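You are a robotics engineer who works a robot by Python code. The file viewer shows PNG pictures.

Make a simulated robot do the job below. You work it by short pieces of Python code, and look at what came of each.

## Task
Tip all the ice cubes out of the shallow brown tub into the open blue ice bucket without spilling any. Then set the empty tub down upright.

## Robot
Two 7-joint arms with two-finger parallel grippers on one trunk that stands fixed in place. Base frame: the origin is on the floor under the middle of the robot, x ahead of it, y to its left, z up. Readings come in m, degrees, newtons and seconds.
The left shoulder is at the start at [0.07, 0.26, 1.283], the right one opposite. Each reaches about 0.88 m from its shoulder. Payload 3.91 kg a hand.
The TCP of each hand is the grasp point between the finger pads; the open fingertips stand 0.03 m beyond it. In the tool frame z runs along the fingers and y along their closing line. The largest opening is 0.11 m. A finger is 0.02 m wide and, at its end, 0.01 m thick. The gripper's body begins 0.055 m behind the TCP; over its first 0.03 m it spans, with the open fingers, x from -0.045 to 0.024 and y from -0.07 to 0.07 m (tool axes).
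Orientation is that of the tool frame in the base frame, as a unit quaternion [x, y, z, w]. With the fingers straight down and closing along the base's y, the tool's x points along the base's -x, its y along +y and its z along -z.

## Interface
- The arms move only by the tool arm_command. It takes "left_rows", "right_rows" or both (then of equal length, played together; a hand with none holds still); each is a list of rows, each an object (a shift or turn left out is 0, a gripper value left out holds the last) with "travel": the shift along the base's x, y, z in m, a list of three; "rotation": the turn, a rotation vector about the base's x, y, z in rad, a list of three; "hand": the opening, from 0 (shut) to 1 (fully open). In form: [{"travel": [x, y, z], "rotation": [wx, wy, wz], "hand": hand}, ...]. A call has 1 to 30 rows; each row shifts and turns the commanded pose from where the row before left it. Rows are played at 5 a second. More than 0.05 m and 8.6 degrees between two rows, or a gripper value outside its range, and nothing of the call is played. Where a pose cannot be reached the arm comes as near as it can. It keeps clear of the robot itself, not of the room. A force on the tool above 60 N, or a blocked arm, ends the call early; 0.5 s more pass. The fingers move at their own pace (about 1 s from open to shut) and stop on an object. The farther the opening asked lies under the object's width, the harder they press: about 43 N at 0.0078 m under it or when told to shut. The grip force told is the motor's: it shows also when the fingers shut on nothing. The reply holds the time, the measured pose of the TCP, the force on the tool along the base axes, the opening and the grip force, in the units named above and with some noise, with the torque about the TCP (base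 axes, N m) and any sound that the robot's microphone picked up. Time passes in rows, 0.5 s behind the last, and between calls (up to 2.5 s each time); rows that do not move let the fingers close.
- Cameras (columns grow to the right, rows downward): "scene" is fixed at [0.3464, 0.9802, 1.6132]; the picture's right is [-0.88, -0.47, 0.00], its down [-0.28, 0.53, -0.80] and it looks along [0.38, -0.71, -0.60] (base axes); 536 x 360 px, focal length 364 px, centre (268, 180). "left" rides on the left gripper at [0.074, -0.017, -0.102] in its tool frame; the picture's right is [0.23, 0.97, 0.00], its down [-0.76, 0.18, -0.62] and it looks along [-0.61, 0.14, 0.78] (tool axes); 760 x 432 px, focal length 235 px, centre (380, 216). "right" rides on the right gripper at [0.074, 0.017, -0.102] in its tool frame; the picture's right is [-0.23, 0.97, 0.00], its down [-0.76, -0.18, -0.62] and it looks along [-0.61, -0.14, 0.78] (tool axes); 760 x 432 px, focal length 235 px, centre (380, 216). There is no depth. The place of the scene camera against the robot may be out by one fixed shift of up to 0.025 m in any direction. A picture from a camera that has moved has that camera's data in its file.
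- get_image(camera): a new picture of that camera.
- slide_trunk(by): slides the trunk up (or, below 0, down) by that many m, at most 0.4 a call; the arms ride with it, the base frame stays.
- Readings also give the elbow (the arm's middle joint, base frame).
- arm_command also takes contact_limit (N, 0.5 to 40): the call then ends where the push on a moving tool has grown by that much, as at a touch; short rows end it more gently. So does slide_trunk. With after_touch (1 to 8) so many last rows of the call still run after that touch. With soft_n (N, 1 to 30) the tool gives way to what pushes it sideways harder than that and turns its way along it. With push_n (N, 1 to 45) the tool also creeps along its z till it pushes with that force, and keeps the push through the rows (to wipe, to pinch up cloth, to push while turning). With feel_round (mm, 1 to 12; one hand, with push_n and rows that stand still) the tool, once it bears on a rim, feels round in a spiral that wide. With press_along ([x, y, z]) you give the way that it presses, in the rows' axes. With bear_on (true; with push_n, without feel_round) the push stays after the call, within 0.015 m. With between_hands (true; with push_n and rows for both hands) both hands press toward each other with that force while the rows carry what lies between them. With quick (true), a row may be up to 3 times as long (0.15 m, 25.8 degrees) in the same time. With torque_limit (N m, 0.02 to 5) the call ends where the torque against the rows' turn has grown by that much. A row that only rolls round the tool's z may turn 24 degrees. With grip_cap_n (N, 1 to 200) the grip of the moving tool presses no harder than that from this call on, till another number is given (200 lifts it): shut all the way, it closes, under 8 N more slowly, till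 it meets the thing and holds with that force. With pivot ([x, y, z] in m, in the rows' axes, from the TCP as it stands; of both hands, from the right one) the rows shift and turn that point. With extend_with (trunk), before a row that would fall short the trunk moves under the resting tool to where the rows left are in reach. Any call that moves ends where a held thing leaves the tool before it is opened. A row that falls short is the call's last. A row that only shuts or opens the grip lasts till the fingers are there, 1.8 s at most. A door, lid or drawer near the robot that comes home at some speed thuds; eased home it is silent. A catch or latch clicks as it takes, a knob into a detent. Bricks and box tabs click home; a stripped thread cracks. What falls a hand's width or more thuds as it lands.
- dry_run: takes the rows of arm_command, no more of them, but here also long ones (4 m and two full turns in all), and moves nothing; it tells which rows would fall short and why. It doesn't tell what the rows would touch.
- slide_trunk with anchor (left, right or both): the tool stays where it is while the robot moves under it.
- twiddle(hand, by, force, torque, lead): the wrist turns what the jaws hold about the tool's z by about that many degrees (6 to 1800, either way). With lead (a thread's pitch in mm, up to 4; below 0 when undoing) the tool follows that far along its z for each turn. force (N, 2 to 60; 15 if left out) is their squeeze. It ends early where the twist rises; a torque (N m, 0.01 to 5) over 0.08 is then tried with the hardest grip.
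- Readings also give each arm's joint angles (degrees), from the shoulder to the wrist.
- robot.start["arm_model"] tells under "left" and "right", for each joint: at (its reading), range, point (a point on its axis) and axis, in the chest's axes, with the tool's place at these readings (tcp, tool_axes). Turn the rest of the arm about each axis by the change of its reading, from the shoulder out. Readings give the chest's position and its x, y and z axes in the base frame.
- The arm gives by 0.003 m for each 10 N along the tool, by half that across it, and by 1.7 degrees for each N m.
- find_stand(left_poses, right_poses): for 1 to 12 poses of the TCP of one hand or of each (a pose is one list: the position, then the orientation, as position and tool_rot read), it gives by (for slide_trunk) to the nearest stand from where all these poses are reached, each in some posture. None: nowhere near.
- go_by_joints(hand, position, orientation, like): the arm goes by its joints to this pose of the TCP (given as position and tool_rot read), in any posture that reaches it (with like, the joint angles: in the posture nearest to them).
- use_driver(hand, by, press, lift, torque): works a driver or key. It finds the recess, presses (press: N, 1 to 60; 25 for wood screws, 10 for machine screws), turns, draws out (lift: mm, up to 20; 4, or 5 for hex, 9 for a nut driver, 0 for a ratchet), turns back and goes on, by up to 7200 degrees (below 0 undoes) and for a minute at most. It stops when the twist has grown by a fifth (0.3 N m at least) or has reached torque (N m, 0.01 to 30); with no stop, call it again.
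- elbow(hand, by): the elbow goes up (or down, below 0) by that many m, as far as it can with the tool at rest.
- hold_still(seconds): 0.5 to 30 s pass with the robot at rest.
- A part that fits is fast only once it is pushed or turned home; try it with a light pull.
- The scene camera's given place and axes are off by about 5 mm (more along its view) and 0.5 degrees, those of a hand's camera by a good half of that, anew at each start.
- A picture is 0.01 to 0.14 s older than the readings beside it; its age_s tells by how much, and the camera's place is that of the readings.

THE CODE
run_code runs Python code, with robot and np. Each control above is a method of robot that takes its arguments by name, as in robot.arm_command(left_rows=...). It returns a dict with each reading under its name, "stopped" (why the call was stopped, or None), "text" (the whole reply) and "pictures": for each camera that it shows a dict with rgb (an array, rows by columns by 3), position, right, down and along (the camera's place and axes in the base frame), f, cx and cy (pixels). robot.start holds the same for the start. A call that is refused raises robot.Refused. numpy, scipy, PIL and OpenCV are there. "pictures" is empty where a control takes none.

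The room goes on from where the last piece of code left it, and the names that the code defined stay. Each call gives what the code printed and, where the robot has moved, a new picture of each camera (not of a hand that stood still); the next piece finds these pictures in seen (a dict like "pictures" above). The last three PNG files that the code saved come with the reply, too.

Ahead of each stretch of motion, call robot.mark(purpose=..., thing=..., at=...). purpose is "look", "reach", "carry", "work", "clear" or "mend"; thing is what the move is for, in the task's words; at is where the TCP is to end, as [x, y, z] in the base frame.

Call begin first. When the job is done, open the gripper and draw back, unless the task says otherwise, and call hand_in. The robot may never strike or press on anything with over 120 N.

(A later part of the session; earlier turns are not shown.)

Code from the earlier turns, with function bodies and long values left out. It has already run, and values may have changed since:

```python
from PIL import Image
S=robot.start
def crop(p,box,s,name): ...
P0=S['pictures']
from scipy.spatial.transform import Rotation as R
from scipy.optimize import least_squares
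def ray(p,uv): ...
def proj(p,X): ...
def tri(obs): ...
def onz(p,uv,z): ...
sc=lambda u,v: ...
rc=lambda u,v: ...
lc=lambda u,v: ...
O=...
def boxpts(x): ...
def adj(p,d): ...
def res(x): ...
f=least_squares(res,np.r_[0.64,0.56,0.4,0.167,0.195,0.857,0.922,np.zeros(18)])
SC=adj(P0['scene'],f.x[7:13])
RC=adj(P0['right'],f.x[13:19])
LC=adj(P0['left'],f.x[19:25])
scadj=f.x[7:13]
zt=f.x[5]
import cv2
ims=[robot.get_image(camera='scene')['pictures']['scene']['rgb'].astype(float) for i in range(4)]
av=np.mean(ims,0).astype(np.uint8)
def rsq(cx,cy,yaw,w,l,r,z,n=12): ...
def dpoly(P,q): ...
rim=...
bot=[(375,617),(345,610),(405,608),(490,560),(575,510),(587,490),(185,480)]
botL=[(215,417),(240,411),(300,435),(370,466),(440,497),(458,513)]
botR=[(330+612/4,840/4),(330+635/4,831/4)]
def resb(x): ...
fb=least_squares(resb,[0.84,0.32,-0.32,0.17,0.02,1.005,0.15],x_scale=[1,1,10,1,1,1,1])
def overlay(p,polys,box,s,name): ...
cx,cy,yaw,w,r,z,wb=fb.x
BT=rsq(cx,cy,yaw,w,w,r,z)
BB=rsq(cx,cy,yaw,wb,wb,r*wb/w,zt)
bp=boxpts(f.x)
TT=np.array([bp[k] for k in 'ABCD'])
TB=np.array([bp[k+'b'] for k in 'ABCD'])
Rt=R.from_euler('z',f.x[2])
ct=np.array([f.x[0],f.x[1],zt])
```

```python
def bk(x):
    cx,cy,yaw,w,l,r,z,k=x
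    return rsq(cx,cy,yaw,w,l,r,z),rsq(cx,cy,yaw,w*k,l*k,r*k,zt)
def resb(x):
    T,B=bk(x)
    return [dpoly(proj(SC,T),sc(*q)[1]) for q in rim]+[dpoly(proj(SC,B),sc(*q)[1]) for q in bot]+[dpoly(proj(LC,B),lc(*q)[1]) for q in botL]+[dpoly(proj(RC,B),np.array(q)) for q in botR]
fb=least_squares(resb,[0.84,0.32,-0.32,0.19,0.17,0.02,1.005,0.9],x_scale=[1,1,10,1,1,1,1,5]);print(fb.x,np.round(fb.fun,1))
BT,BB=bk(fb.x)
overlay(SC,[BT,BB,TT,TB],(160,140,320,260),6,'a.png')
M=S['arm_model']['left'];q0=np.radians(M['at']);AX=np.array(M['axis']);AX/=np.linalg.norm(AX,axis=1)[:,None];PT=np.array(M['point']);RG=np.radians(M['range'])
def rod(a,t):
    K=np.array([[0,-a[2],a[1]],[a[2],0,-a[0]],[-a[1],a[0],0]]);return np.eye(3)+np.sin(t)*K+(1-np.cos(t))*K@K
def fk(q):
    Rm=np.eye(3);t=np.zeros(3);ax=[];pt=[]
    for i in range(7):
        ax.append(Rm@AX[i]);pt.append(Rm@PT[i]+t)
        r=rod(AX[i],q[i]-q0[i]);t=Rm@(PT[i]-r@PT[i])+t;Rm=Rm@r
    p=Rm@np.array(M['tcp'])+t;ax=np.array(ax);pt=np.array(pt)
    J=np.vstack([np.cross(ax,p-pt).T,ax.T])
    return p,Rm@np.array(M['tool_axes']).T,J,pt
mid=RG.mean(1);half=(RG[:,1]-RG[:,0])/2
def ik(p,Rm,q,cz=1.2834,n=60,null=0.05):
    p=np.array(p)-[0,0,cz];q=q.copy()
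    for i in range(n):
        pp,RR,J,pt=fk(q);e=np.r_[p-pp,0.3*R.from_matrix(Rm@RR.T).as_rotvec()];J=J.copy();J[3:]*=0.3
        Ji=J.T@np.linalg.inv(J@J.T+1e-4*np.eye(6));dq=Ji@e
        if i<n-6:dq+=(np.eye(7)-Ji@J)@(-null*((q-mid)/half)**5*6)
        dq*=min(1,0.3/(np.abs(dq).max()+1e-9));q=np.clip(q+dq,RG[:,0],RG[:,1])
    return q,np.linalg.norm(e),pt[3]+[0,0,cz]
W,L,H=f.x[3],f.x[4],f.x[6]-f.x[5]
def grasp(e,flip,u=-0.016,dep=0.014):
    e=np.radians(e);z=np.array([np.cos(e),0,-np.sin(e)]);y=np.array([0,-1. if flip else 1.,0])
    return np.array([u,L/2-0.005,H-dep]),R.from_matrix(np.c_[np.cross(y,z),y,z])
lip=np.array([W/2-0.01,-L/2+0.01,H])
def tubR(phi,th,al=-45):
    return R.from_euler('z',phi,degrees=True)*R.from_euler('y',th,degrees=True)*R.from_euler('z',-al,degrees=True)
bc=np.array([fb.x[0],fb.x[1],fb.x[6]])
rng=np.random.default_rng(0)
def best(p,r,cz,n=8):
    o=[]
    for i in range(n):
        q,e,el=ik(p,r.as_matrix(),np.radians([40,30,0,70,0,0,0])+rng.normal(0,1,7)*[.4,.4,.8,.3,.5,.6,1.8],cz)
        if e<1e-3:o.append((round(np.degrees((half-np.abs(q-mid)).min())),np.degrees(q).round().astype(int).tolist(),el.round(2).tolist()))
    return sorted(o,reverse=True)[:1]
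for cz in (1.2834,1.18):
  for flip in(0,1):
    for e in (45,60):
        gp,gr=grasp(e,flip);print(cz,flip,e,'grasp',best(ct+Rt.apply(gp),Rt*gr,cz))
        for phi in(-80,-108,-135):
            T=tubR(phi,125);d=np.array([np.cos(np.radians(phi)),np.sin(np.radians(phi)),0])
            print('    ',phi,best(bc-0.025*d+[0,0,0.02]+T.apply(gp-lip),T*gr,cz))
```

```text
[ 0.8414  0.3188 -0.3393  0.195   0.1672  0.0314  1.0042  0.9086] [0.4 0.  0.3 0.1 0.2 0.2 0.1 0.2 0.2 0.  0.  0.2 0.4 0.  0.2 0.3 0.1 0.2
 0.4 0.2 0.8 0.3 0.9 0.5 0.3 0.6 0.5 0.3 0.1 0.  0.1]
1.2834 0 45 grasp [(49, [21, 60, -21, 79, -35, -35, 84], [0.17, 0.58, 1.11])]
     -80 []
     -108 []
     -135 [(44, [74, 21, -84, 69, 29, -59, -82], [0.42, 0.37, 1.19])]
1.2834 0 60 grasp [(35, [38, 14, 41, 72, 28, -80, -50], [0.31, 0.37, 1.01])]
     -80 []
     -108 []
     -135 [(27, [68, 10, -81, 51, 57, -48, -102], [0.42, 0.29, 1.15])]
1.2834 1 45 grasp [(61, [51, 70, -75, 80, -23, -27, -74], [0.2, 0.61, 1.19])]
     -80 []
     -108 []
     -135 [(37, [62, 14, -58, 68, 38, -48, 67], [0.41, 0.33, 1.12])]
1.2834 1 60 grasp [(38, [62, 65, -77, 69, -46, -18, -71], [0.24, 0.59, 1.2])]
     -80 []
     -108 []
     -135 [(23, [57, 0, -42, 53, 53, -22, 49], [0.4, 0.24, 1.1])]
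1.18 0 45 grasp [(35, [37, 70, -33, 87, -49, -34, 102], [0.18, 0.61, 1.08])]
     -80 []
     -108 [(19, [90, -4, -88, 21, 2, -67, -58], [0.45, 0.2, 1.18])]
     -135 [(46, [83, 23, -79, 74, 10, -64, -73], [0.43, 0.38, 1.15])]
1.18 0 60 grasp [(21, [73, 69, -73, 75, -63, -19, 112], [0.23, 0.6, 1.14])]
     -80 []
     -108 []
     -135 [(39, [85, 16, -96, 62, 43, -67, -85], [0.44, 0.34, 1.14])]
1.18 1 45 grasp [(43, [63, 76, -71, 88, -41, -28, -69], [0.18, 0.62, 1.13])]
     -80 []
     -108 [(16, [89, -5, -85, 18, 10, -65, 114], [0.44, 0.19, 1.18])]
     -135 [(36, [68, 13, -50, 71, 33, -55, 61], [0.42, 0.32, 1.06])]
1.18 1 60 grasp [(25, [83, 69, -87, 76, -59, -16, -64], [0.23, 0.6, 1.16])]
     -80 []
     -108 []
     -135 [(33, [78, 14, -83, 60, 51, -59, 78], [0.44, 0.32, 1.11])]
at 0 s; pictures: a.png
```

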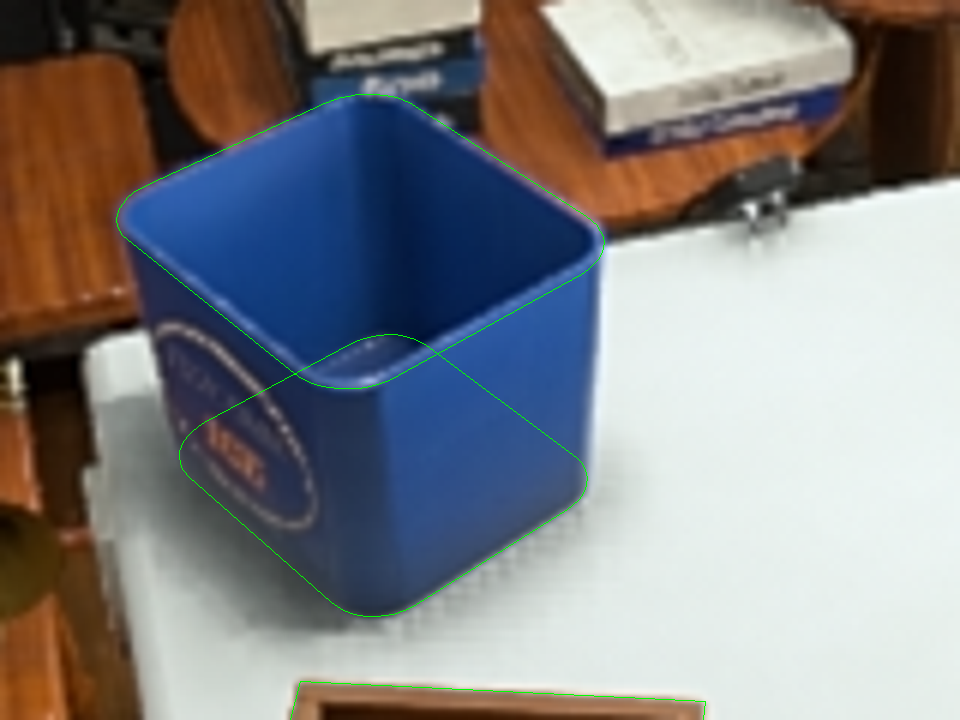

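```python
from scipy.spatial.transform import Slerp
from scipy.interpolate import PchipInterpolator as PC
E=54
gp,gr=grasp(E,0)
Gp,Gr=ct+Rt.apply(gp),Rt*gr
Pre=Gp-0.085*Gr.apply([0,0,1])
p_start=np.array(S['left_position']);r_start=R.from_quat(S['left_tool_rot'])
def ss(t):return t*t*(3-2*t)
def reach_path(n=22):
    c1=p_start+[0.12,0.12,-0.08];c2=Pre-0.16*Gr.apply([0,0,1]);sl=Slerp([0,1],R.concatenate([r_start,Gr]));o=[]
    for i in range(1,n+1):
        t=ss(i/n);o.append(((1-t)**3*p_start+3*(1-t)**2*t*c1+3*(1-t)*t*t*c2+t**3*Pre,sl(t)))
    return o
def rows(p,r,path,hand=None):
    o=[]
    for i,(a,b) in enumerate(path):
        d={'travel':(a-p).tolist(),'rotation':(b*r.inv()).as_rotvec().tolist()}
        if hand is not None:d['hand']=float(hand[i] if np.ndim(hand) else hand)
        o.append(d);p,r=a,b
    return o
def pose_from(k):
    T=tubR(k[3],k[4]);return k[:3]+T.apply(gp-lip),T*gr
phi0=np.degrees(f.x[2])-45;lip0=ct+Rt.apply(lip)
def plan(PHI):
    d=np.array([np.cos(np.radians(PHI)),np.sin(np.radians(PHI)),0])
    K=np.array([[*lip0,phi0,0],[*(lip0+[0,0,0.05]),phi0,0],[*(lip0+[0.005,-0.03,0.155]),phi0-18,8],[0.80,0.40,1.095,(phi0+PHI)/2-5,28],[*(bc-0.025*d+[0,0,0.066]),PHI+12,58]])
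    c=PC([0,.18,.45,.72,1],K);carry=[c(ss(t)) for t in np.linspace(0,1,31)[1:]]
    K2=np.array([K[-1],[*(bc-0.027*d+[0,0,0.047]),PHI+3,75],[*(bc-0.028*d+[0,0,0.030]),PHI,90],[*(bc-0.028*d+[0,0,0.016]),PHI,105],[*(bc-0.026*d+[0,0,0.010]),PHI,120],[*(bc-0.024*d+[0,0,0.010]),PHI,140]])
    c2=PC(K2[:,4],K2)
    return carry,c2
for PHI in(-130,-140):
    carry,pour=plan(PHI)
    path=reach_path()[3::3]+[(Gp,Gr)]+[pose_from(k) for k in carry[5::3]]+[pose_from(pour(t)) for t in range(70,141,10)]
    q=q0.copy()
    for p,r in path:
        q,e,el=ik(p,r.as_matrix(),q,n=25);print(p.round(3),np.degrees(q).round().astype(int),round(e,4),el.round(2))
    print(robot.dry_run(left_rows=rows(p_start,r_start,path))['text'])
```

```text
[0.29  0.407 1.37 ] [ 14 144  18 124 -74  59 139] 0.0 [0.02 0.47 1.59]
[0.339 0.457 1.318] [  9 137  11 124 -69  43 142] 0.0 [0.05 0.51 1.57]
[0.394 0.512 1.235] [  2 128   4 122 -63  22 143] 0.0 [0.09 0.56 1.52]
[0.448 0.56  1.14 ] [-11 117   4 116 -56   2 140] 0.0 [0.13 0.6  1.45]
[0.494 0.595 1.054] [-33 110  13 107 -46 -12 136] 0.0 [0.17 0.61 1.38]
[0.528 0.614 0.997] [-50 113  16  99 -29 -16 136] 0.0 [0.21 0.6  1.36]
[0.541 0.62  0.977] [-56 116  16  95 -22 -17 138] 0.0 [0.23 0.6  1.35]
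[0.586 0.64  0.908] [-66 128  12  79  -6 -10 147] 0.099 [0.3  0.56 1.35]
[0.586 0.64  0.935] [-66 125  15  80 -11 -10 144] 0.051 [0.29 0.56 1.35]
[0.588 0.641 0.972] [-65 122  19  83 -19  -9 139] 0.0 [0.27 0.58 1.35]
[0.61  0.648 1.047] [-56 123  21  77 -28   3 128] 0.0 [0.26 0.57 1.38]
[0.662 0.651 1.104] [-60 132  22  59 -30  24 113] 0.0 [0.31 0.53 1.39]
[0.779 0.616 1.151] [-66 147   8   2   4  71 123] 0.2461 [0.37 0.46 1.39]
[0.877 0.552 1.189] [-61 147  -2  19   0  57 106] 0.2892 [0.37 0.46 1.38]
[0.936 0.482 1.213] [-66 147  -2   2   1  61  99] 0.3388 [0.36 0.47 1.41]
[0.962 0.428 1.223] [-66 147  -9  19   0  47  92] 0.4257 [0.37 0.47 1.38]
[0.968 0.408 1.226] [-66 147  -7   6   2  52  92] 0.4472 [0.37 0.47 1.38]
[0.957 0.366 1.233] [-66 147 -91   2  61  18 172] 0.5013 [0.34 0.49 1.41]
[0.939 0.336 1.232] [  -2   59 -113    2   70   -5  172] 1.1004 [0.07 0.59 1.1 ]
[0.918 0.309 1.226] [ -66  -23 -147    2   84   20  172] 1.5417 [-0.25  0.1   1.17]
[0.897 0.283 1.216] [ -66  -23 -147    2   84   31  172] 1.5002 [-0.25  0.1   1.17]
[0.875 0.258 1.203] [ -66  -23 -147    2   84   40  172] 1.46 [-0.25  0.1   1.17]
[0.854 0.233 1.188] [ -66  -23 -147    2   84   51  172] 1.4229 [-0.25  0.1   1.17]
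[0.835 0.21  1.17 ] [ -66  -23 -145    2   84   70  172] 1.3959 [-0.25  0.1   1.17]
[0.818 0.189 1.148] [  17   -7 -141  103   84   10  160] 1.0108 [0.07 0.16 0.92]
left hand would fall short: row 8, 9, 13, 14, 15, 16, 17, 18, 19, 20, 21, 22, 23, 24, 25 (row 8: joint 1 at its end (1 is at the shoulder); short by 0.032 m and 0.0 degrees; another posture of the arm reaches the last pose; with extend_with the robot looks for a place from which the rows are in reach)
[0.29  0.407 1.37 ] [ 14 144  18 124 -74  59 139] 0.0 [0.02 0.47 1.59]
[0.339 0.457 1.318] [  9 137  11 124 -69  43 142] 0.0 [0.05 0.51 1.57]
[0.394 0.512 1.235] [  2 128   4 122 -63  22 143] 0.0 [0.09 0.56 1.52]
[0.448 0.56  1.14 ] [-11 117   4 116 -56   2 140] 0.0 [0.13 0.6  1.45]
[0.494 0.595 1.054] [-33 110  13 107 -46 -12 136] 0.0 [0.17 0.61 1.38]
[0.528 0.614 0.997] [-50 113  16  99 -29 -16 136] 0.0 [0.21 0.6  1.36]
[0.541 0.62  0.977] [-56 116  16  95 -22 -17 138] 0.0 [0.23 0.6  1.35]
[0.586 0.64  0.908] [-66 128  12  79  -6 -10 147] 0.099 [0.3  0.56 1.35]
[0.586 0.64  0.935] [-66 125  15  80 -11 -10 144] 0.051 [0.29 0.56 1.35]
[0.588 0.641 0.972] [-65 122  19  83 -19  -9 139] 0.0 [0.27 0.58 1.35]
[0.61  0.648 1.047] [-56 123  21  78 -28   3 128] 0.0 [0.26 0.57 1.38]
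[0.663 0.651 1.104] [-60 133  22  58 -30  25 113] 0.0 [0.31 0.53 1.39]
[0.791 0.616 1.151] [-66 147   7   7   1  66 117] 0.112 [0.37 0.46 1.38]
[0.895 0.543 1.189] [-59 147   0  24  -1  54 100] 0.2768 [0.37 0.46 1.38]
[0.954 0.464 1.213] [-66 147   2   7   1  58  90] 0.3423 [0.36 0.47 1.42]
[0.977 0.406 1.223] [-63 147  -3  24  -1  43  81] 0.4201 [0.37 0.47 1.38]
[0.982 0.384 1.226] [-66 147   1   7   1  51  80] 0.4063 [0.37 0.47 1.38]
[0.964 0.345 1.233] [-66 147 -95   2  60  14 172] 0.5357 [0.34 0.49 1.41]
[0.941 0.319 1.232] [  -3   44 -112    2   69   -1  172] 1.1857 [0.06 0.53 1.02]
[0.915 0.296 1.226] [ -66  -23 -147    2   84   20  172] 1.5184 [-0.25  0.1   1.17]
[0.89  0.274 1.216] [ -66  -23 -147    2   84   29  172] 1.4754 [-0.25  0.1   1.17]
[0.864 0.253 1.203] [ -66  -23 -147    2   84   36  172] 1.4328 [-0.25  0.1   1.17]
[0.839 0.232 1.188] [ -66  -23 -147    2   84   43  172] 1.3919 [-0.25  0.1   1.17]
[0.816 0.212 1.17 ] [ -66  -23 -147    2   84   54  172] 1.3571 [-0.25  0.1   1.17]
[0.796 0.195 1.148] [ -66  -23 -143    2   84   74  172] 1.331 [-0.25  0.1   1.17]
left hand would fall short: row 8, 9, 13, 14, 15, 16, 17, 18, 19, 20, 21, 22, 23, 24, 25 (row 8: joint 1 at its end (1 is at the shoulder); short by 0.032 m and 0.0 degrees; another posture of the arm reaches the last pose; with extend_with the robot looks for a place from which the rows are in reach)
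at 0 s; pictures: scene
```

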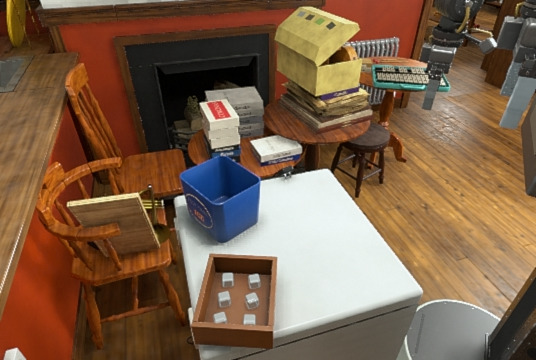

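```python
E=48
gp,gr=grasp(E,0,u=-0.028,dep=0.012)
Gp,Gr=ct+Rt.apply(gp),Rt*gr
Pre=Gp-0.10*Gr.apply([0,0,1])
def pose_from(k):
    T=tubR(k[3],k[4],k[5]);return k[:3]+T.apply(gp-lip),T*gr
def show(path,q,cz,null=0.02,ks=None):
    for i,(p,r) in enumerate(path):
        q,e,el=ik(p,r.as_matrix(),q,cz,n=14,null=null);w=p-0.19*r.apply([0,0,1])
        print('' if ks is None else ks[i][3:].round(),p.round(3),np.degrees(q).round().astype(int),round(e,4),el.round(2),'wr',w.round(2),round(np.linalg.norm(w-[0.07,0.26,cz]),3))
    return q
y0=np.degrees(f.x[2])
K=np.array([[*lip0,y0-45,0,-45],[*(lip0+[0,0,0.05]),y0-45,0,-45],[0.745,0.475,1.07,-45,10,-45],[0.765,0.40,1.09,-80,35,-47],[0.80,0.345,1.066,-115,60,-52],[0.828,0.33,1.05,-130,76,-54],[0.846,0.332,1.034,-139,90,-53],[0.852,0.334,1.02,-142,105,-50],[0.852,0.334,1.014,-142,120,-48],[0.852,0.334,1.014,-142,140,-47]])
c=PC(np.arange(len(K)),K);ks=[c(t) for t in np.arange(0,len(K)-.9,0.5)]
for like in ([21,60,-21,79,-35,-35,84],[20,40,0,85,-20,-55,55]):
    q,e,el=ik(Pre,Gr.as_matrix(),np.radians(like),null=0);print('pre',Pre,np.degrees(q).round(),e,el)
    for t in np.linspace(0,1,9):
        a=fk(q0+(q-q0)*t);print('   ',(a[0]+[0,0,1.2834]).round(3),a[1][:,2].round(2),(a[3][3]+[0,0,1.2834]).round(2))
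    show([pose_from(k) for k in ks],q,1.2834,ks=ks)
print(robot.find_stand(left_poses=[[*p,*r.as_quat()] for p,r in map(pose_from,K)])['text'])
```

```text
pre [0.5142 0.6086 0.9841] [ 11.  73. -11. 103. -53. -38. 110.] 1.6301097146316206e-16 [0.1219 0.6199 1.1748]
    [0.259 0.376 1.395] [ 0. -0. -1.] [0.01 0.46 1.6 ]
    [0.309 0.421 1.373] [ 0.17 -0.05 -0.98] [0.03 0.51 1.57]
    [0.359 0.464 1.343] [ 0.32 -0.09 -0.94] [0.04 0.55 1.52]
    [0.405 0.505 1.306] [ 0.46 -0.1  -0.88] [0.05 0.59 1.47]
    [0.446 0.543 1.259] [ 0.56 -0.08 -0.82] [0.07 0.61 1.42]
    [0.478 0.575 1.202] [ 0.64 -0.02 -0.77] [0.08 0.63 1.36]
    [0.501 0.598 1.135] [ 0.67  0.06 -0.74] [0.1  0.64 1.3 ]
    [0.513 0.611 1.062] [ 0.66  0.16 -0.73] [0.11 0.63 1.24]
    [0.514 0.609 0.984] [ 0.61  0.27 -0.74] [0.12 0.62 1.17]
[-21.   0. -45.] [0.575 0.635 0.91 ] [ 21  60 -18  80 -41 -37  86] 0.0 [0.17 0.58 1.11] wr [0.46 0.58 1.05] 0.557
[-21.   0. -45.] [0.575 0.635 0.93 ] [ 22  61 -16  82 -45 -37  88] 0.0 [0.17 0.59 1.12] wr [0.46 0.58 1.07] 0.549
[-21.   0. -45.] [0.575 0.635 0.96 ] [ 24  62 -15  84 -51 -38  92] 0.0 [0.17 0.59 1.13] wr [0.46 0.58 1.1 ] 0.538
[-30.   3. -45.] [0.596 0.647 1.024] [ 39  64 -19  77 -64 -33  87] 0.0 [0.2  0.59 1.17] wr [0.48 0.61 1.17] 0.551
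[-45.  10. -45.] [0.644 0.656 1.093] [ 68  58 -32  53 -75 -29  62] 0.0 [0.28 0.57 1.23] wr [0.54 0.64 1.25] 0.6
[-62.  21. -46.] [0.709 0.634 1.146] [ 92  40 -24   8 -63 -49   9] 0.0 [0.37 0.5  1.32] wr [0.61 0.62 1.31] 0.653
[-80.  35. -47.] [0.784 0.579 1.196] [ 91  25   4  13   0 -74 -68] 0.0028 [0.41 0.42 1.33] wr [0.69 0.55 1.36] 0.694
[-99.  48. -50.] [0.845 0.504 1.225] [ 89  18  -1  19  -1 -73 -80] 0.0214 [0.42 0.37 1.36] wr [0.74 0.47 1.38] 0.711
[-115.   60.  -52.] [0.877 0.434 1.238] [ 86  12  -2  25   0 -68 -91] 0.0107 [0.44 0.34 1.34] wr [0.75 0.4  1.38] 0.702
[-124.   69.  -53.] [0.886 0.392 1.246] [ 87  10  -5  23  -4 -60 -93] 0.0 [0.44 0.32 1.29] wr [0.74 0.36 1.37] 0.686
[-130.   76.  -54.] [0.887 0.361 1.248] [ 79  10  -7  38 -10 -61 -92] 0.0 [0.44 0.32 1.24] wr [0.73 0.34 1.35] 0.67
[-135.   83.  -54.] [0.883 0.338 1.246] [ 74  11 -10  48 -14 -59 -92] 0.0 [0.44 0.33 1.21] wr [0.72 0.32 1.34] 0.653
[-139.   90.  -53.] [0.874 0.319 1.241] [ 69  13 -14  57 -15 -57 -91] 0.0 [0.43 0.34 1.18] wr [0.7  0.3  1.32] 0.633
[-141.   97.  -52.] [0.86  0.298 1.232] [ 64  15 -22  66 -12 -55 -90] 0.0 [0.41 0.35 1.15] wr [0.68 0.28 1.29] 0.611
[-142.  105.  -50.] [0.843 0.278 1.221] [ 61  19 -32  73  -3 -53 -91] 0.0 [0.4  0.37 1.13] wr [0.66 0.26 1.26] 0.59
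[-142.  112.  -49.] [0.826 0.259 1.209] [ 60  22 -45  79  10 -52 -93] 0.0 [0.39 0.38 1.12] wr [0.64 0.23 1.23] 0.572
[-142.  120.  -48.] [0.809 0.241 1.196] [ 60  25 -58  81  27 -51 -98] 0.0 [0.39 0.39 1.12] wr [0.62 0.21 1.2 ] 0.559
[-142.  129.  -47.] [0.788 0.223 1.178] [  60   24  -71   81   45  -46 -107] 0.0 [0.38 0.39 1.12] wr [0.6  0.2  1.16] 0.55
[-142.  140.  -47.] [0.767 0.204 1.153] [  58   22  -79   78   61  -36 -116] 0.0 [0.38 0.37 1.1 ] wr [0.59 0.18 1.1 ] 0.553
pre [0.5142 0.6086 0.9841] [ 15.  43.  28.  98. -84. -57.  89.] 1.4316348253787102e-08 [0.1638 0.5271 1.0306]
    [0.259 0.376 1.395] [ 0. -0. -1.] [0.01 0.46 1.6 ]
    [0.314 0.423 1.382] [ 0.24 -0.06 -0.97] [0.03 0.52 1.55]
    [0.367 0.469 1.365] [ 0.45 -0.11 -0.89] [0.04 0.58 1.49]
    [0.415 0.516 1.338] [ 0.61 -0.11 -0.78] [0.06 0.62 1.41]
    [0.455 0.561 1.298] [ 0.73 -0.07 -0.68] [0.09 0.64 1.33]
    [0.486 0.6   1.24 ] [ 0.78  0.01 -0.62] [0.11 0.64 1.25]
    [0.507 0.625 1.166] [ 0.78  0.12 -0.61] [0.13 0.62 1.17]
    [0.516 0.63  1.078] [ 0.72  0.21 -0.66] [0.15 0.58 1.1 ]
    [0.514 0.609 0.984] [ 0.61  0.27 -0.74] [0.16 0.53 1.03]
[-21.   0. -45.] [0.575 0.635 0.91 ] [ 17  39  18  79 -48 -52  56] 0.0 [0.18 0.51 1.02] wr [0.46 0.58 1.05] 0.557
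[-21.   0. -45.] [0.575 0.635 0.93 ] [ 18  40  20  80 -53 -54  59] 0.0 [0.19 0.51 1.02] wr [0.46 0.58 1.07] 0.549
[-21.   0. -45.] [0.575 0.635 0.96 ] [ 21  41  22  82 -61 -57  65] 0.0 [0.2  0.51 1.03] wr [0.46 0.58 1.1 ] 0.538
[-30.   3. -45.] [0.596 0.647 1.024] [ 35  47  16  74 -77 -54  68] 0.0 [0.24 0.54 1.09] wr [0.48 0.61 1.17] 0.551
[-45.  10. -45.] [0.644 0.656 1.093] [ 61  50  -2  49 -80 -49  49] 0.0 [0.3  0.55 1.19] wr [0.54 0.64 1.25] 0.6
[-62.  21. -46.] [0.709 0.634 1.146] [ 87  41 -14  15 -62 -57   8] 0.0 [0.36 0.5  1.3 ] wr [0.61 0.62 1.31] 0.653
[-80.  35. -47.] [0.784 0.579 1.196] [ 91  25   4  13   0 -74 -68] 0.0028 [0.41 0.42 1.33] wr [0.69 0.55 1.36] 0.694
[-99.  48. -50.] [0.845 0.504 1.225] [ 89  18  -1  19  -1 -73 -80] 0.0214 [0.42 0.37 1.36] wr [0.74 0.47 1.38] 0.711
[-115.   60.  -52.] [0.877 0.434 1.238] [ 86  12  -2  25   0 -68 -91] 0.0107 [0.44 0.34 1.34] wr [0.75 0.4  1.38] 0.702
[-124.   69.  -53.] [0.886 0.392 1.246] [ 87  10  -5  23  -4 -60 -93] 0.0 [0.44 0.32 1.29] wr [0.74 0.36 1.37] 0.686
[-130.   76.  -54.] [0.887 0.361 1.248] [ 79  10  -7  38 -10 -61 -92] 0.0 [0.44 0.32 1.24] wr [0.73 0.34 1.35] 0.67
[-135.   83.  -54.] [0.883 0.338 1.246] [ 74  11 -10  48 -14 -59 -92] 0.0 [0.44 0.33 1.21] wr [0.72 0.32 1.34] 0.653
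[-139.   90.  -53.] [0.874 0.319 1.241] [ 69  13 -14  57 -15 -57 -91] 0.0 [0.43 0.34 1.18] wr [0.7  0.3  1.32] 0.633
[-141.   97.  -52.] [0.86  0.298 1.232] [ 64  15 -22  66 -12 -55 -90] 0.0 [0.41 0.35 1.15] wr [0.68 0.28 1.29] 0.611
[-142.  105.  -50.] [0.843 0.278 1.221] [ 61  19 -32  73  -3 -53 -91] 0.0 [0.4  0.37 1.13] wr [0.66 0.26 1.26] 0.59
[-142.  112.  -49.] [0.826 0.259 1.209] [ 60  22 -45  79  10 -52 -93] 0.0 [0.39 0.38 1.12] wr [0.64 0.23 1.23] 0.572
[-142.  120.  -48.] [0.809 0.241 1.196] [ 60  25 -58  81  27 -51 -98] 0.0 [0.39 0.39 1.12] wr [0.62 0.21 1.2 ] 0.559
[-142.  129.  -47.] [0.788 0.223 1.178] [  60   24  -71   81   45  -46 -107] 0.0 [0.38 0.39 1.12] wr [0.6  0.2  1.16] 0.55
[-142.  140.  -47.] [0.767 0.204 1.153] [  58   22  -79   78   61  -36 -116] 0.0 [0.38 0.37 1.1 ] wr [0.59 0.18 1.1 ] 0.553
by: None
at 0 s; pictures: scene
```

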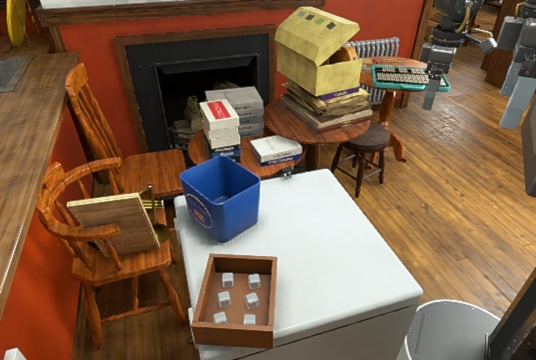

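```python
wr=gp-0.19*gr.apply([0,0,1])
def from_wrist(w,phi,th,al):return [*(np.array(w)+tubR(phi,th,al).apply(lip-wr)),phi,th,al]
def dens(P,n=8):return np.concatenate([np.linspace(P[i],P[(i+1)%len(P)],max(2,int(np.linalg.norm(P[i]-P[(i+1)%len(P)])/0.004))) for i in range(len(P))])
BP=np.concatenate([dens(BT*(1-t)+BB*t) for t in np.linspace(0,1,12)])
def clear(k):
    T=tubR(*k[3:6]);P=T.inv().apply(BP-k[:3])+lip-[0,0,H/2]
    d=np.abs(P)-[W/2,L/2,H/2];return (np.linalg.norm(np.maximum(d,0),axis=1)+np.minimum(d.max(1),0)).min()
K=np.array([[*lip0,y0-45,0,-45],[*(lip0+[0,0,0.06]),y0-45,0,-45],from_wrist([0.51,0.55,1.225],-42,9,-46),from_wrist([0.595,0.48,1.32],-78,31,-50),from_wrist([0.675,0.40,1.362],-114,57,-55),[0.815,0.33,1.05,-134,76,-56],[0.846,0.332,1.034,-141,90,-53],[0.852,0.334,1.02,-142,105,-50],[0.852,0.334,1.014,-142,120,-48],[0.852,0.334,1.014,-142,140,-47]])
c=PC(np.arange(len(K)),K);ks=[c(t) for t in np.arange(0,len(K)-.9,0.5)]
qpre,e,el=ik(Pre,Gr.as_matrix(),np.radians([30,65,-35,90,-35,-35,90]),null=0);print(np.degrees(qpre),el)
show([pose_from(k) for k in ks],qpre,1.2834,ks=ks)
for k in ks:print(k.round(3),round(clear(k),3))
print(robot.find_stand(left_poses=[[*p,*r.as_quat()] for p,r in map(pose_from,K)])['text'])
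```

```text
[ 21.8317  78.9883 -30.1029 103.1669 -46.3389 -35.587  114.904 ] [0.1274 0.6284 1.2123]
[-21.   0. -45.] [0.575 0.635 0.91 ] [ 27  65 -32  81 -37 -33  93] 0.0 [0.17 0.59 1.14] wr [0.46 0.58 1.05] 0.557
[-21.   0. -45.] [0.575 0.635 0.939] [ 28  66 -30  83 -43 -34  96] 0.0 [0.17 0.6  1.15] wr [0.46 0.58 1.08] 0.546
[-21.   0. -45.] [0.575 0.635 0.97 ] [ 31  68 -28  85 -49 -35 100] 0.0 [0.17 0.6  1.16] wr [0.46 0.58 1.11] 0.535
[-28.   3. -45.] [0.589 0.611 1.021] [ 41  67 -29  87 -62 -34 100] 0.0 [0.2  0.6  1.18] wr [0.47 0.57 1.17] 0.523
[-42.   9. -46.] [0.62  0.574 1.072] [ 60  63 -39  81 -75 -30  93] 0.0 [0.25 0.59 1.21] wr [0.51 0.55 1.23] 0.53
[-59.  19. -48.] [0.648 0.539 1.112] [ 79  57 -56  74 -81 -25  81] 0.0 [0.3  0.56 1.26] wr [0.55 0.52 1.27] 0.546
[-78.  31. -50.] [0.69  0.503 1.157] [ 94  48 -73  64 -82 -21  63] 0.0 [0.34 0.52 1.31] wr [0.6  0.48 1.32] 0.57
[-97.  44. -53.] [0.752 0.472 1.195] [101  38 -83  49 -74 -18  39] 0.0 [0.38 0.47 1.35] wr [0.65 0.44 1.35] 0.608
[-114.   57.  -55.] [0.802 0.43  1.224] [103  31 -87  44 -64 -17  21] 0.0 [0.4  0.43 1.36] wr [0.68 0.4  1.36] 0.626
[-126.   67.  -56.] [0.844 0.391 1.241] [103  26 -89  39 -54 -14   6] 0.0 [0.41 0.4  1.36] wr [0.7  0.37 1.36] 0.643
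[-134.   76.  -56.] [0.871 0.362 1.249] [101  24 -90  38 -45 -14  -4] 0.0 [0.42 0.39 1.35] wr [0.71 0.35 1.35] 0.651
[-139.   83.  -55.] [0.876 0.339 1.247] [ 99  26 -90  45 -40 -18 -10] 0.0 [0.42 0.4  1.34] wr [0.71 0.33 1.34] 0.645
[-141.   90.  -53.] [0.873 0.318 1.241] [ 97  28 -90  54 -34 -25 -14] 0.0 [0.42 0.41 1.33] wr [0.7  0.31 1.32] 0.632
[-142.   97.  -51.] [0.86  0.297 1.232] [ 95  30 -91  64 -28 -35 -18] 0.0 [0.41 0.42 1.31] wr [0.68 0.28 1.29] 0.611
[-142.  105.  -50.] [0.843 0.278 1.221] [ 92  32 -93  73 -20 -45 -24] 0.0 [0.41 0.43 1.3 ] wr [0.66 0.26 1.26] 0.59
[-142.  112.  -49.] [0.826 0.259 1.209] [ 91  32 -98  79  -7 -53 -32] 0.0 [0.41 0.43 1.28] wr [0.64 0.23 1.23] 0.572
[-142.  120.  -48.] [0.809 0.241 1.196] [  90   31 -107   83   12  -60  -44] 0.0 [0.41 0.43 1.27] wr [0.62 0.21 1.2 ] 0.559
[-142.  129.  -47.] [0.788 0.223 1.178] [  90   26 -123   82   40  -66  -60] 0.0 [0.42 0.4  1.27] wr [0.6  0.2  1.16] 0.55
[-142.  140.  -47.] [0.767 0.204 1.153] [  85   19 -134   74   72  -66  -83] 0.0 [0.43 0.36 1.23] wr [0.59 0.18 1.1 ] 0.553
[  0.742   0.51    0.922 -21.349   0.    -45.   ] 0.096
[  0.742   0.51    0.951 -21.349   0.    -45.   ] 0.094
[  0.742   0.51    0.982 -21.349   0.    -45.   ] 0.091
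[  0.739   0.467   1.023 -28.394   2.903 -45.3  ] 0.053
[  0.733   0.4     1.052 -42.      9.    -46.   ] 0.025
[  0.71    0.347   1.059 -58.781  18.618 -47.644] 0.037
[  0.689   0.317   1.062 -78.     31.    -50.   ] 0.046
[  0.704   0.321   1.06  -97.286  44.235 -52.847] 0.028
[   0.733    0.326    1.057 -114.      57.     -55.   ] 0.005
[   0.775    0.328    1.054 -125.918   67.229  -55.708] 0.038
[   0.815    0.33     1.05  -134.      76.     -56.   ] 0.032
[   0.835    0.331    1.043 -138.578   83.205  -54.875] 0.026
[   0.846    0.332    1.034 -141.      90.     -53.   ] 0.021
[   0.85     0.333    1.026 -141.719   97.435  -51.425] 0.02
[   0.852    0.334    1.02  -142.     105.     -50.   ] 0.022
[   0.852    0.334    1.016 -142.     112.232  -48.867] 0.026
[   0.852    0.334    1.014 -142.     120.     -48.   ] 0.032
[   0.852    0.334    1.014 -142.     129.33   -47.396] 0.04
[   0.852    0.334    1.014 -142.     140.     -47.   ] 0.047
by: 0.0
at 0 s; pictures: scene
```

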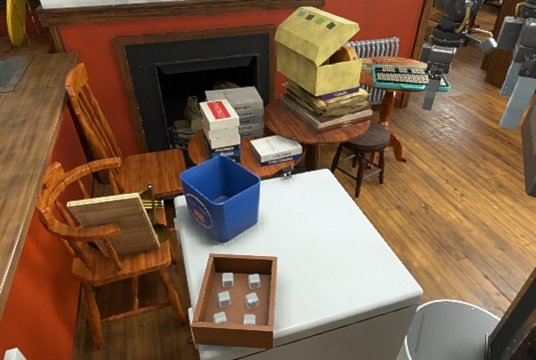

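```python
qpre,e,el=ik(Pre,Gr.as_matrix(),np.radians([21,65,-25,90,-40,-35,90]),null=0);print(np.degrees(qpre),el)
robot.mark(purpose='reach',thing='shallow brown tub',at=Gp.tolist())
r=robot.go_by_joints(hand='left',position=Pre.tolist(),orientation=Gr.as_quat().tolist(),like=np.degrees(qpre).tolist())
print(r['text'])
```

```text
[ 14.5138  75.9061 -18.5719 102.8286 -49.9363 -37.016  112.4505] [0.1239 0.6245 1.1925]
t: 3.1
left_position: [0.5144, 0.6088, 0.9845]
left_tool_rot: [-0.192, 0.915, 0.074, 0.348]
left_wrist_force: [-0.3, -0.5, 0.0]
left_ft_torque: [0.0, -0.02, 0.03]
left_grip_width: 0.1101
left_grasp_force: 0.2
left_joint angles: [14.6, 75.6, -17.8, 102.9, -51.1, -37.3, 112.7]
left_elbow: [0.1252, 0.6241, 1.1877]
right_position: [0.3789, 0.0762, 1.2656]
right_tool_rot: [-0.001, 1.0, 0.0, 0.0]
right_wrist_force: [0.0, -0.8, 0.0]
right_ft_torque: [0.01, 0.0, 0.01]
right_grip_width: 0.11
right_grasp_force: 0.1
right_joint angles: [147.7, -9.7, -111.6, 98.9, -44.4, 50.5, -151.0]
right_elbow: [0.2759, -0.1695, 1.5865]
trunk travel left (down, up): [-0.793, 0.147]
chest position: [-0.0001, 0.0002, 1.2807]
chest axes: [[1.0, 0.0, 0.0], [0.0, 1.0, -0.0002], [0.0, 0.0002, 1.0]]
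at 3 s; pictures: scene, left
```

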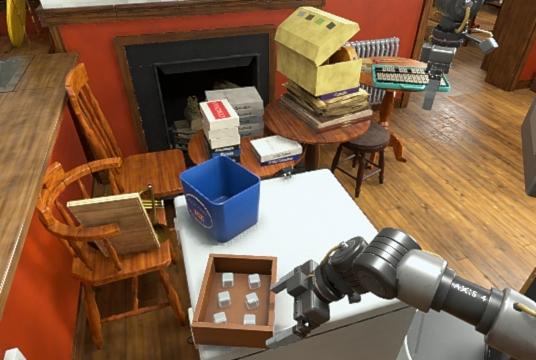

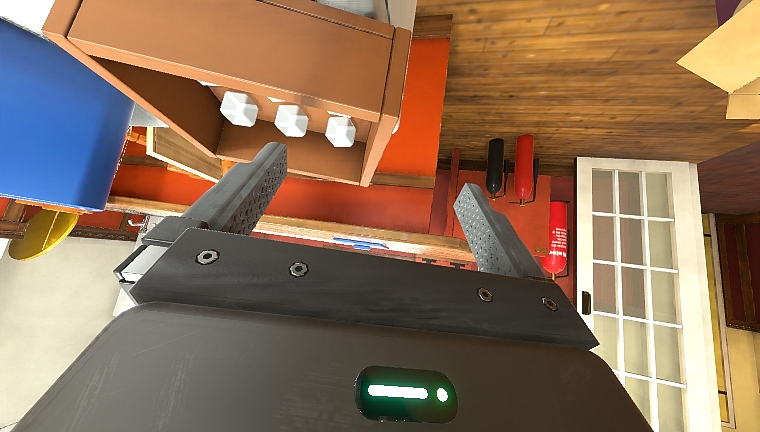

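```python
P1=dict(seen);r1=r
lf=P1['left']
overlay(lf,[BT,BB,TT,TB,np.array([Gp,Gp+[0,0,0.012]])],(0,0,500,260),3,'a.png')
K=np.array([[*lip0,y0-45,0,-45],[*(lip0+[0,0,0.07]),y0-45,0,-45],from_wrist([0.525,0.56,1.25],-42,9,-46),from_wrist([0.615,0.485,1.345],-78,31,-50),from_wrist([0.69,0.40,1.388],-114,57,-55),[0.815,0.33,1.056,-134,76,-56],[0.846,0.332,1.034,-141,90,-53],[0.852,0.334,1.02,-142,105,-50],[0.852,0.334,1.014,-142,120,-48],[0.852,0.334,1.014,-142,140,-47]])
c=PC(np.arange(len(K)),K);ks=[c(t) for t in np.arange(0,len(K)-.9,0.5)]
print([round(clear(k),3) for k in ks])
print(robot.dry_run(left_rows=rows(Pre,Gr,[pose_from(k) for k in ks]))['text'])
g=robot.get_image(camera='right')['pictures']['right'];crop(g,(500,0,760,260),4,'b.png')
crop(P1['scene'],(170,200,430,360),5,'c.png')
```

```text
[np.float64(0.096), np.float64(0.093), np.float64(0.091), np.float64(0.055), np.float64(0.018), np.float64(0.029), np.float64(0.043), np.float64(0.033), np.float64(0.033), np.float64(0.051), np.float64(0.035), np.float64(0.027), np.float64(0.021), np.float64(0.02), np.float64(0.022), np.float64(0.026), np.float64(0.032), np.float64(0.04), np.float64(0.047)]
every row is in reach
at 3 s; pictures: scene, a.png, b.png, c.png
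```

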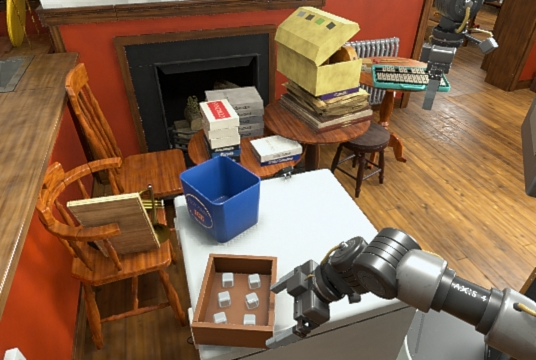

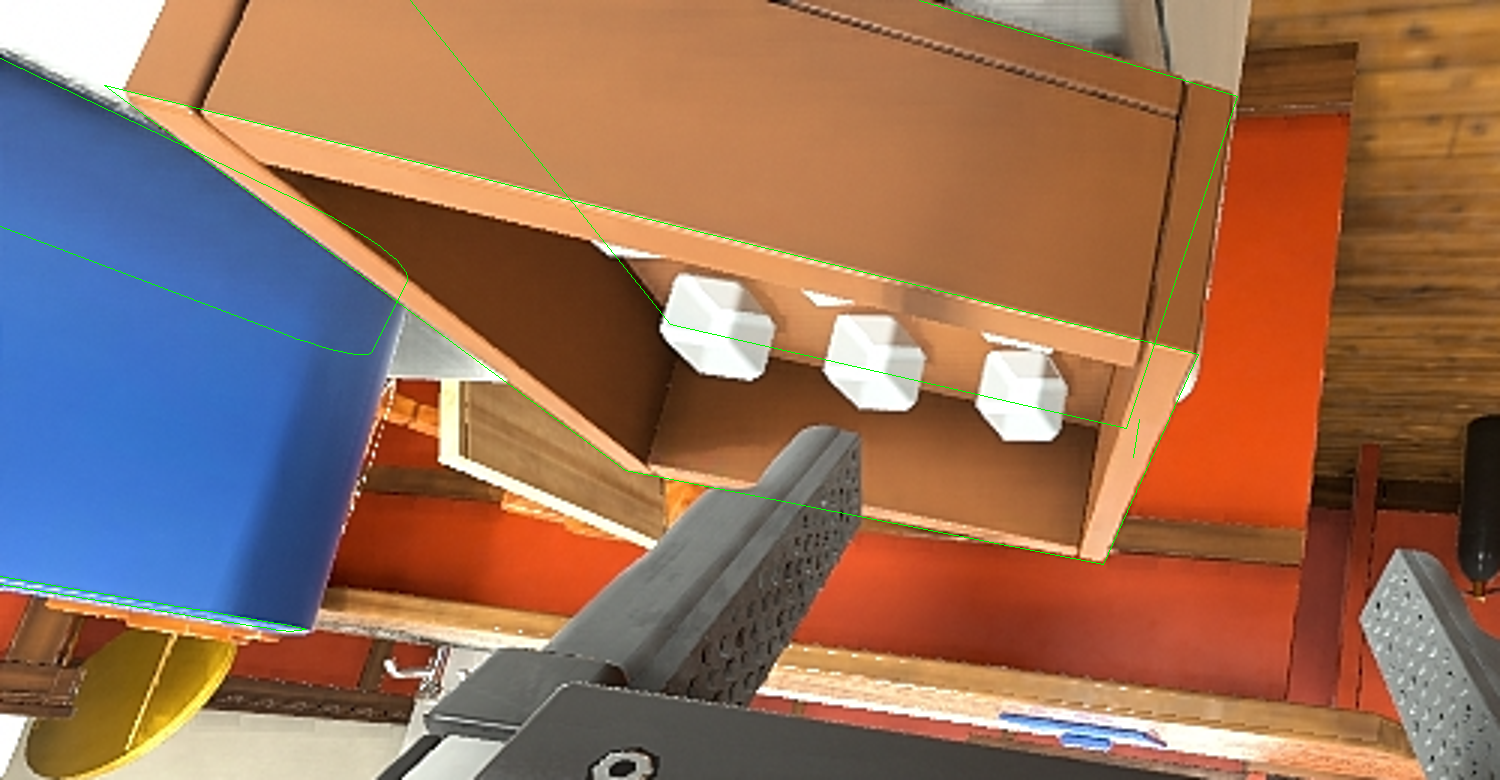

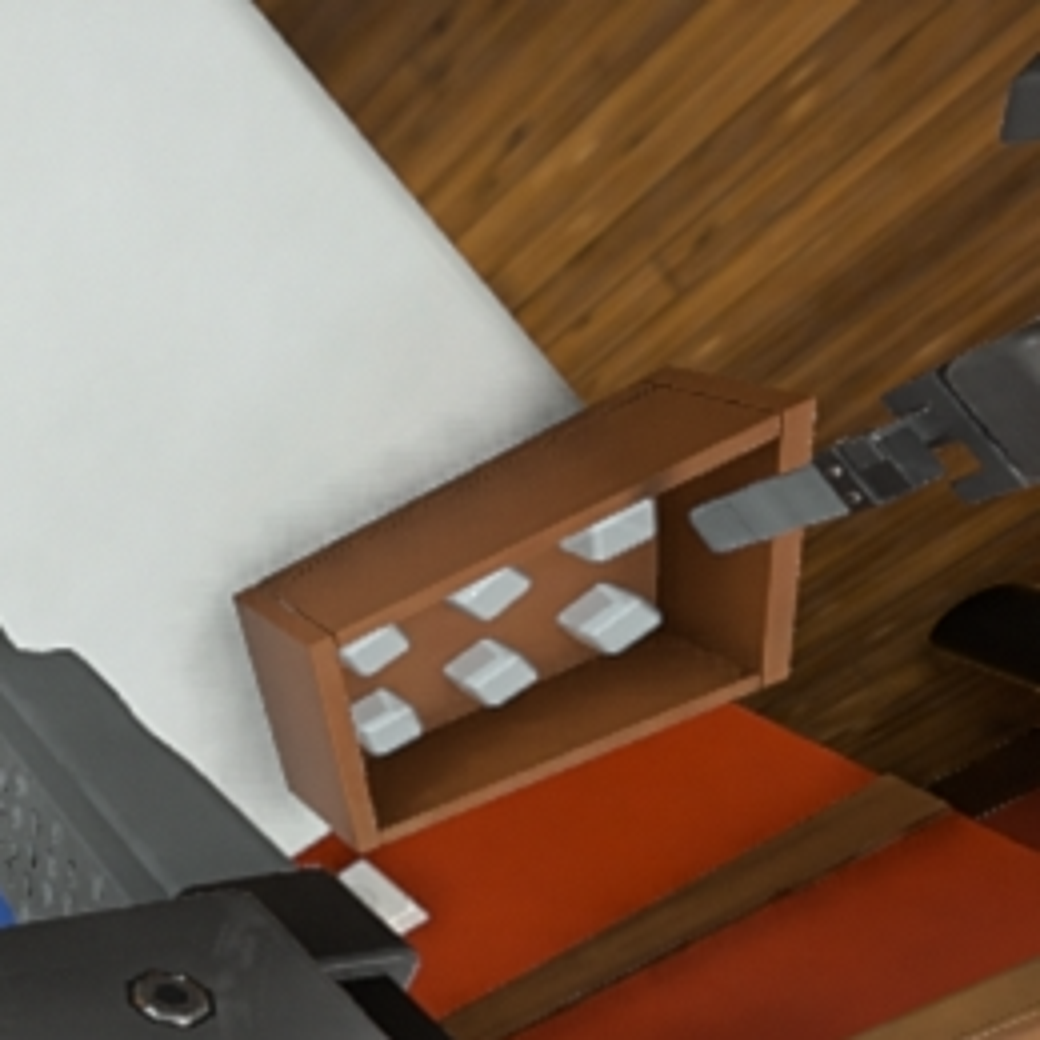

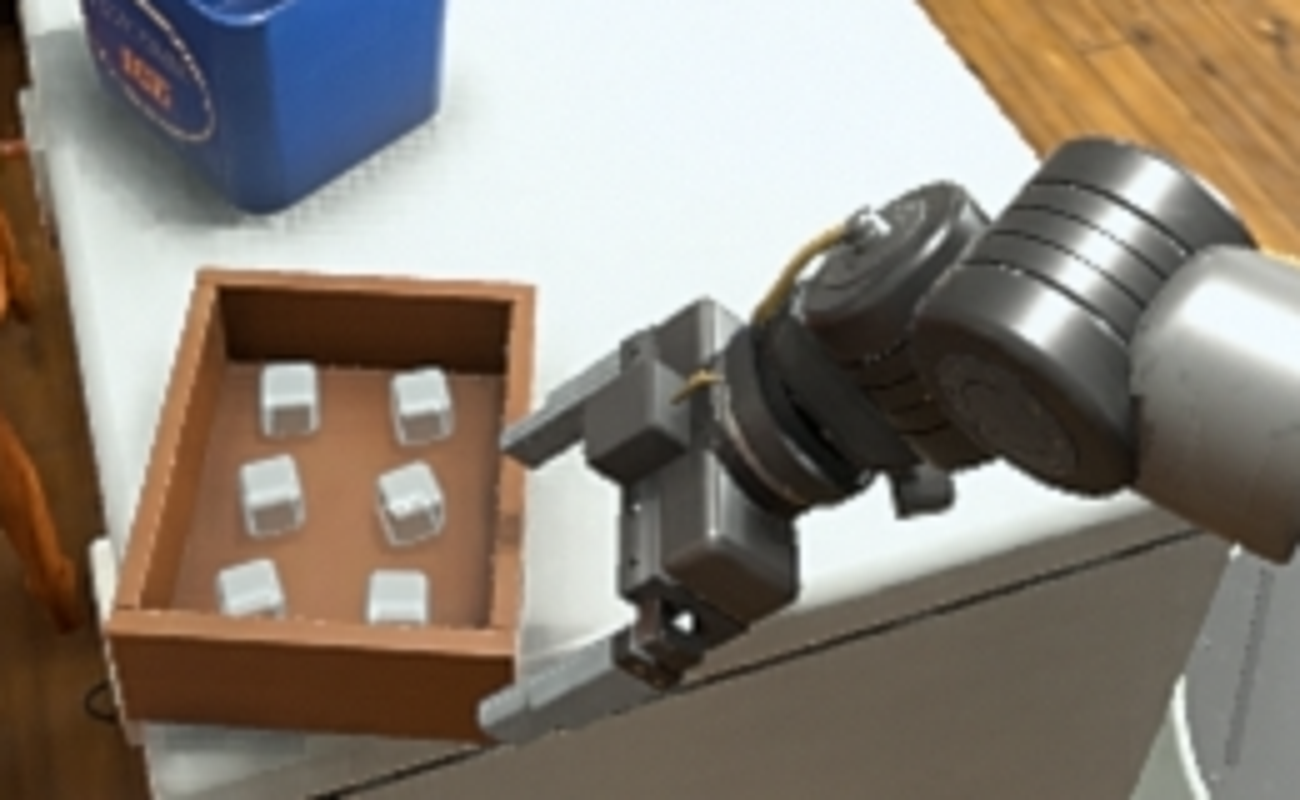

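```python
gp,gr=grasp(E,0,u=-0.028,dep=0.015)
Gp,Gr=ct+Rt.apply(gp),Rt*gr
def brief(r):
    print('stopped:',r['stopped']);print('\n'.join(l for l in r['text'].split('\n') if not l.startswith(('right','chest axes','trunk'))))
n=9
path=[(Pre+(Gp-Pre)*ss(i/n),Gr) for i in range(1,n+1)]
robot.mark(purpose='reach',thing='shallow brown tub',at=Gp.tolist())
r=robot.arm_command(left_rows=rows(Pre,Gr,path,0.28));brief(r)
if r['stopped'] is None and np.linalg.norm(r['left_wrist_force'])<3:
    r=robot.arm_command(left_rows=[{'hand':0},{}]);brief(r)
```

```text
stopped: None
t: 5.3
left_position: [0.5748, 0.6341, 0.9169]
left_tool_rot: [-0.192, 0.91, 0.069, 0.36]
left_wrist_force: [-5.1, -2.2, 18.2]
left_ft_torque: [-0.41, -0.3, -0.11]
left_grip_width: 0.0304
left_grasp_force: 0.0
left_joint angles: [22.7, 62.3, -23.1, 80.8, -39.0, -34.4, 89.6]
left_elbow: [0.1692, 0.5898, 1.1215]
left joints allow a turn about the tool's z of: [290.0, -340.0]
chest position: [-0.0036, -0.0019, 1.2817]
at 5 s; pictures: scene, left
```

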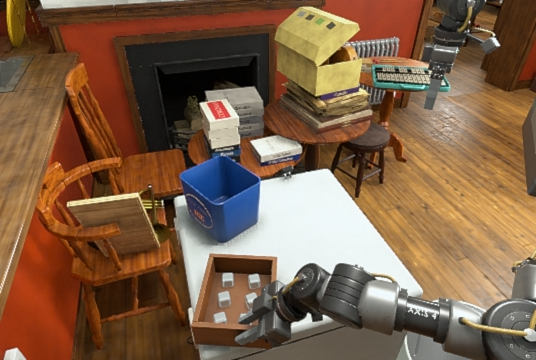

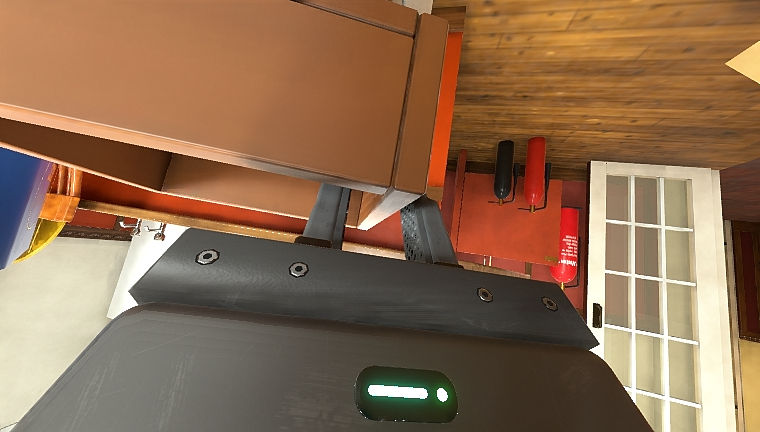

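```python
P2=dict(seen);S2=adj(P2['scene'],scadj)
p=np.array(r['left_position']);rr=R.from_quat(r['left_tool_rot'])
tip=lambda s,o=0.0152:p+rr.apply([[-.01,s*o,.03],[.01,s*o,.03],[.01,s*(o+.01),.03],[-.01,s*(o+.01),.03]])
print(Rt.inv().apply(tip(-1)-ct))
overlay(S2,[TT,tip(-1),tip(1)],(185,245,305,355),9,'a.png')
overlay(P2['left'],[TT,tip(-1),tip(1)],(100,0,520,280),3,'b.png')
g=robot.get_image(camera='right')['pictures']['right'];overlay(adj(g,f.x[13:19]),[TT,tip(-1)],(590,80,720,190),9,'c.png')
```

```text
[[-0.0014  0.0771  0.0464]
 [-0.016   0.0769  0.0328]
 [-0.016   0.0669  0.0329]
 [-0.0014  0.0671  0.0465]]
at 5 s; pictures: a.png, b.png, c.png
```

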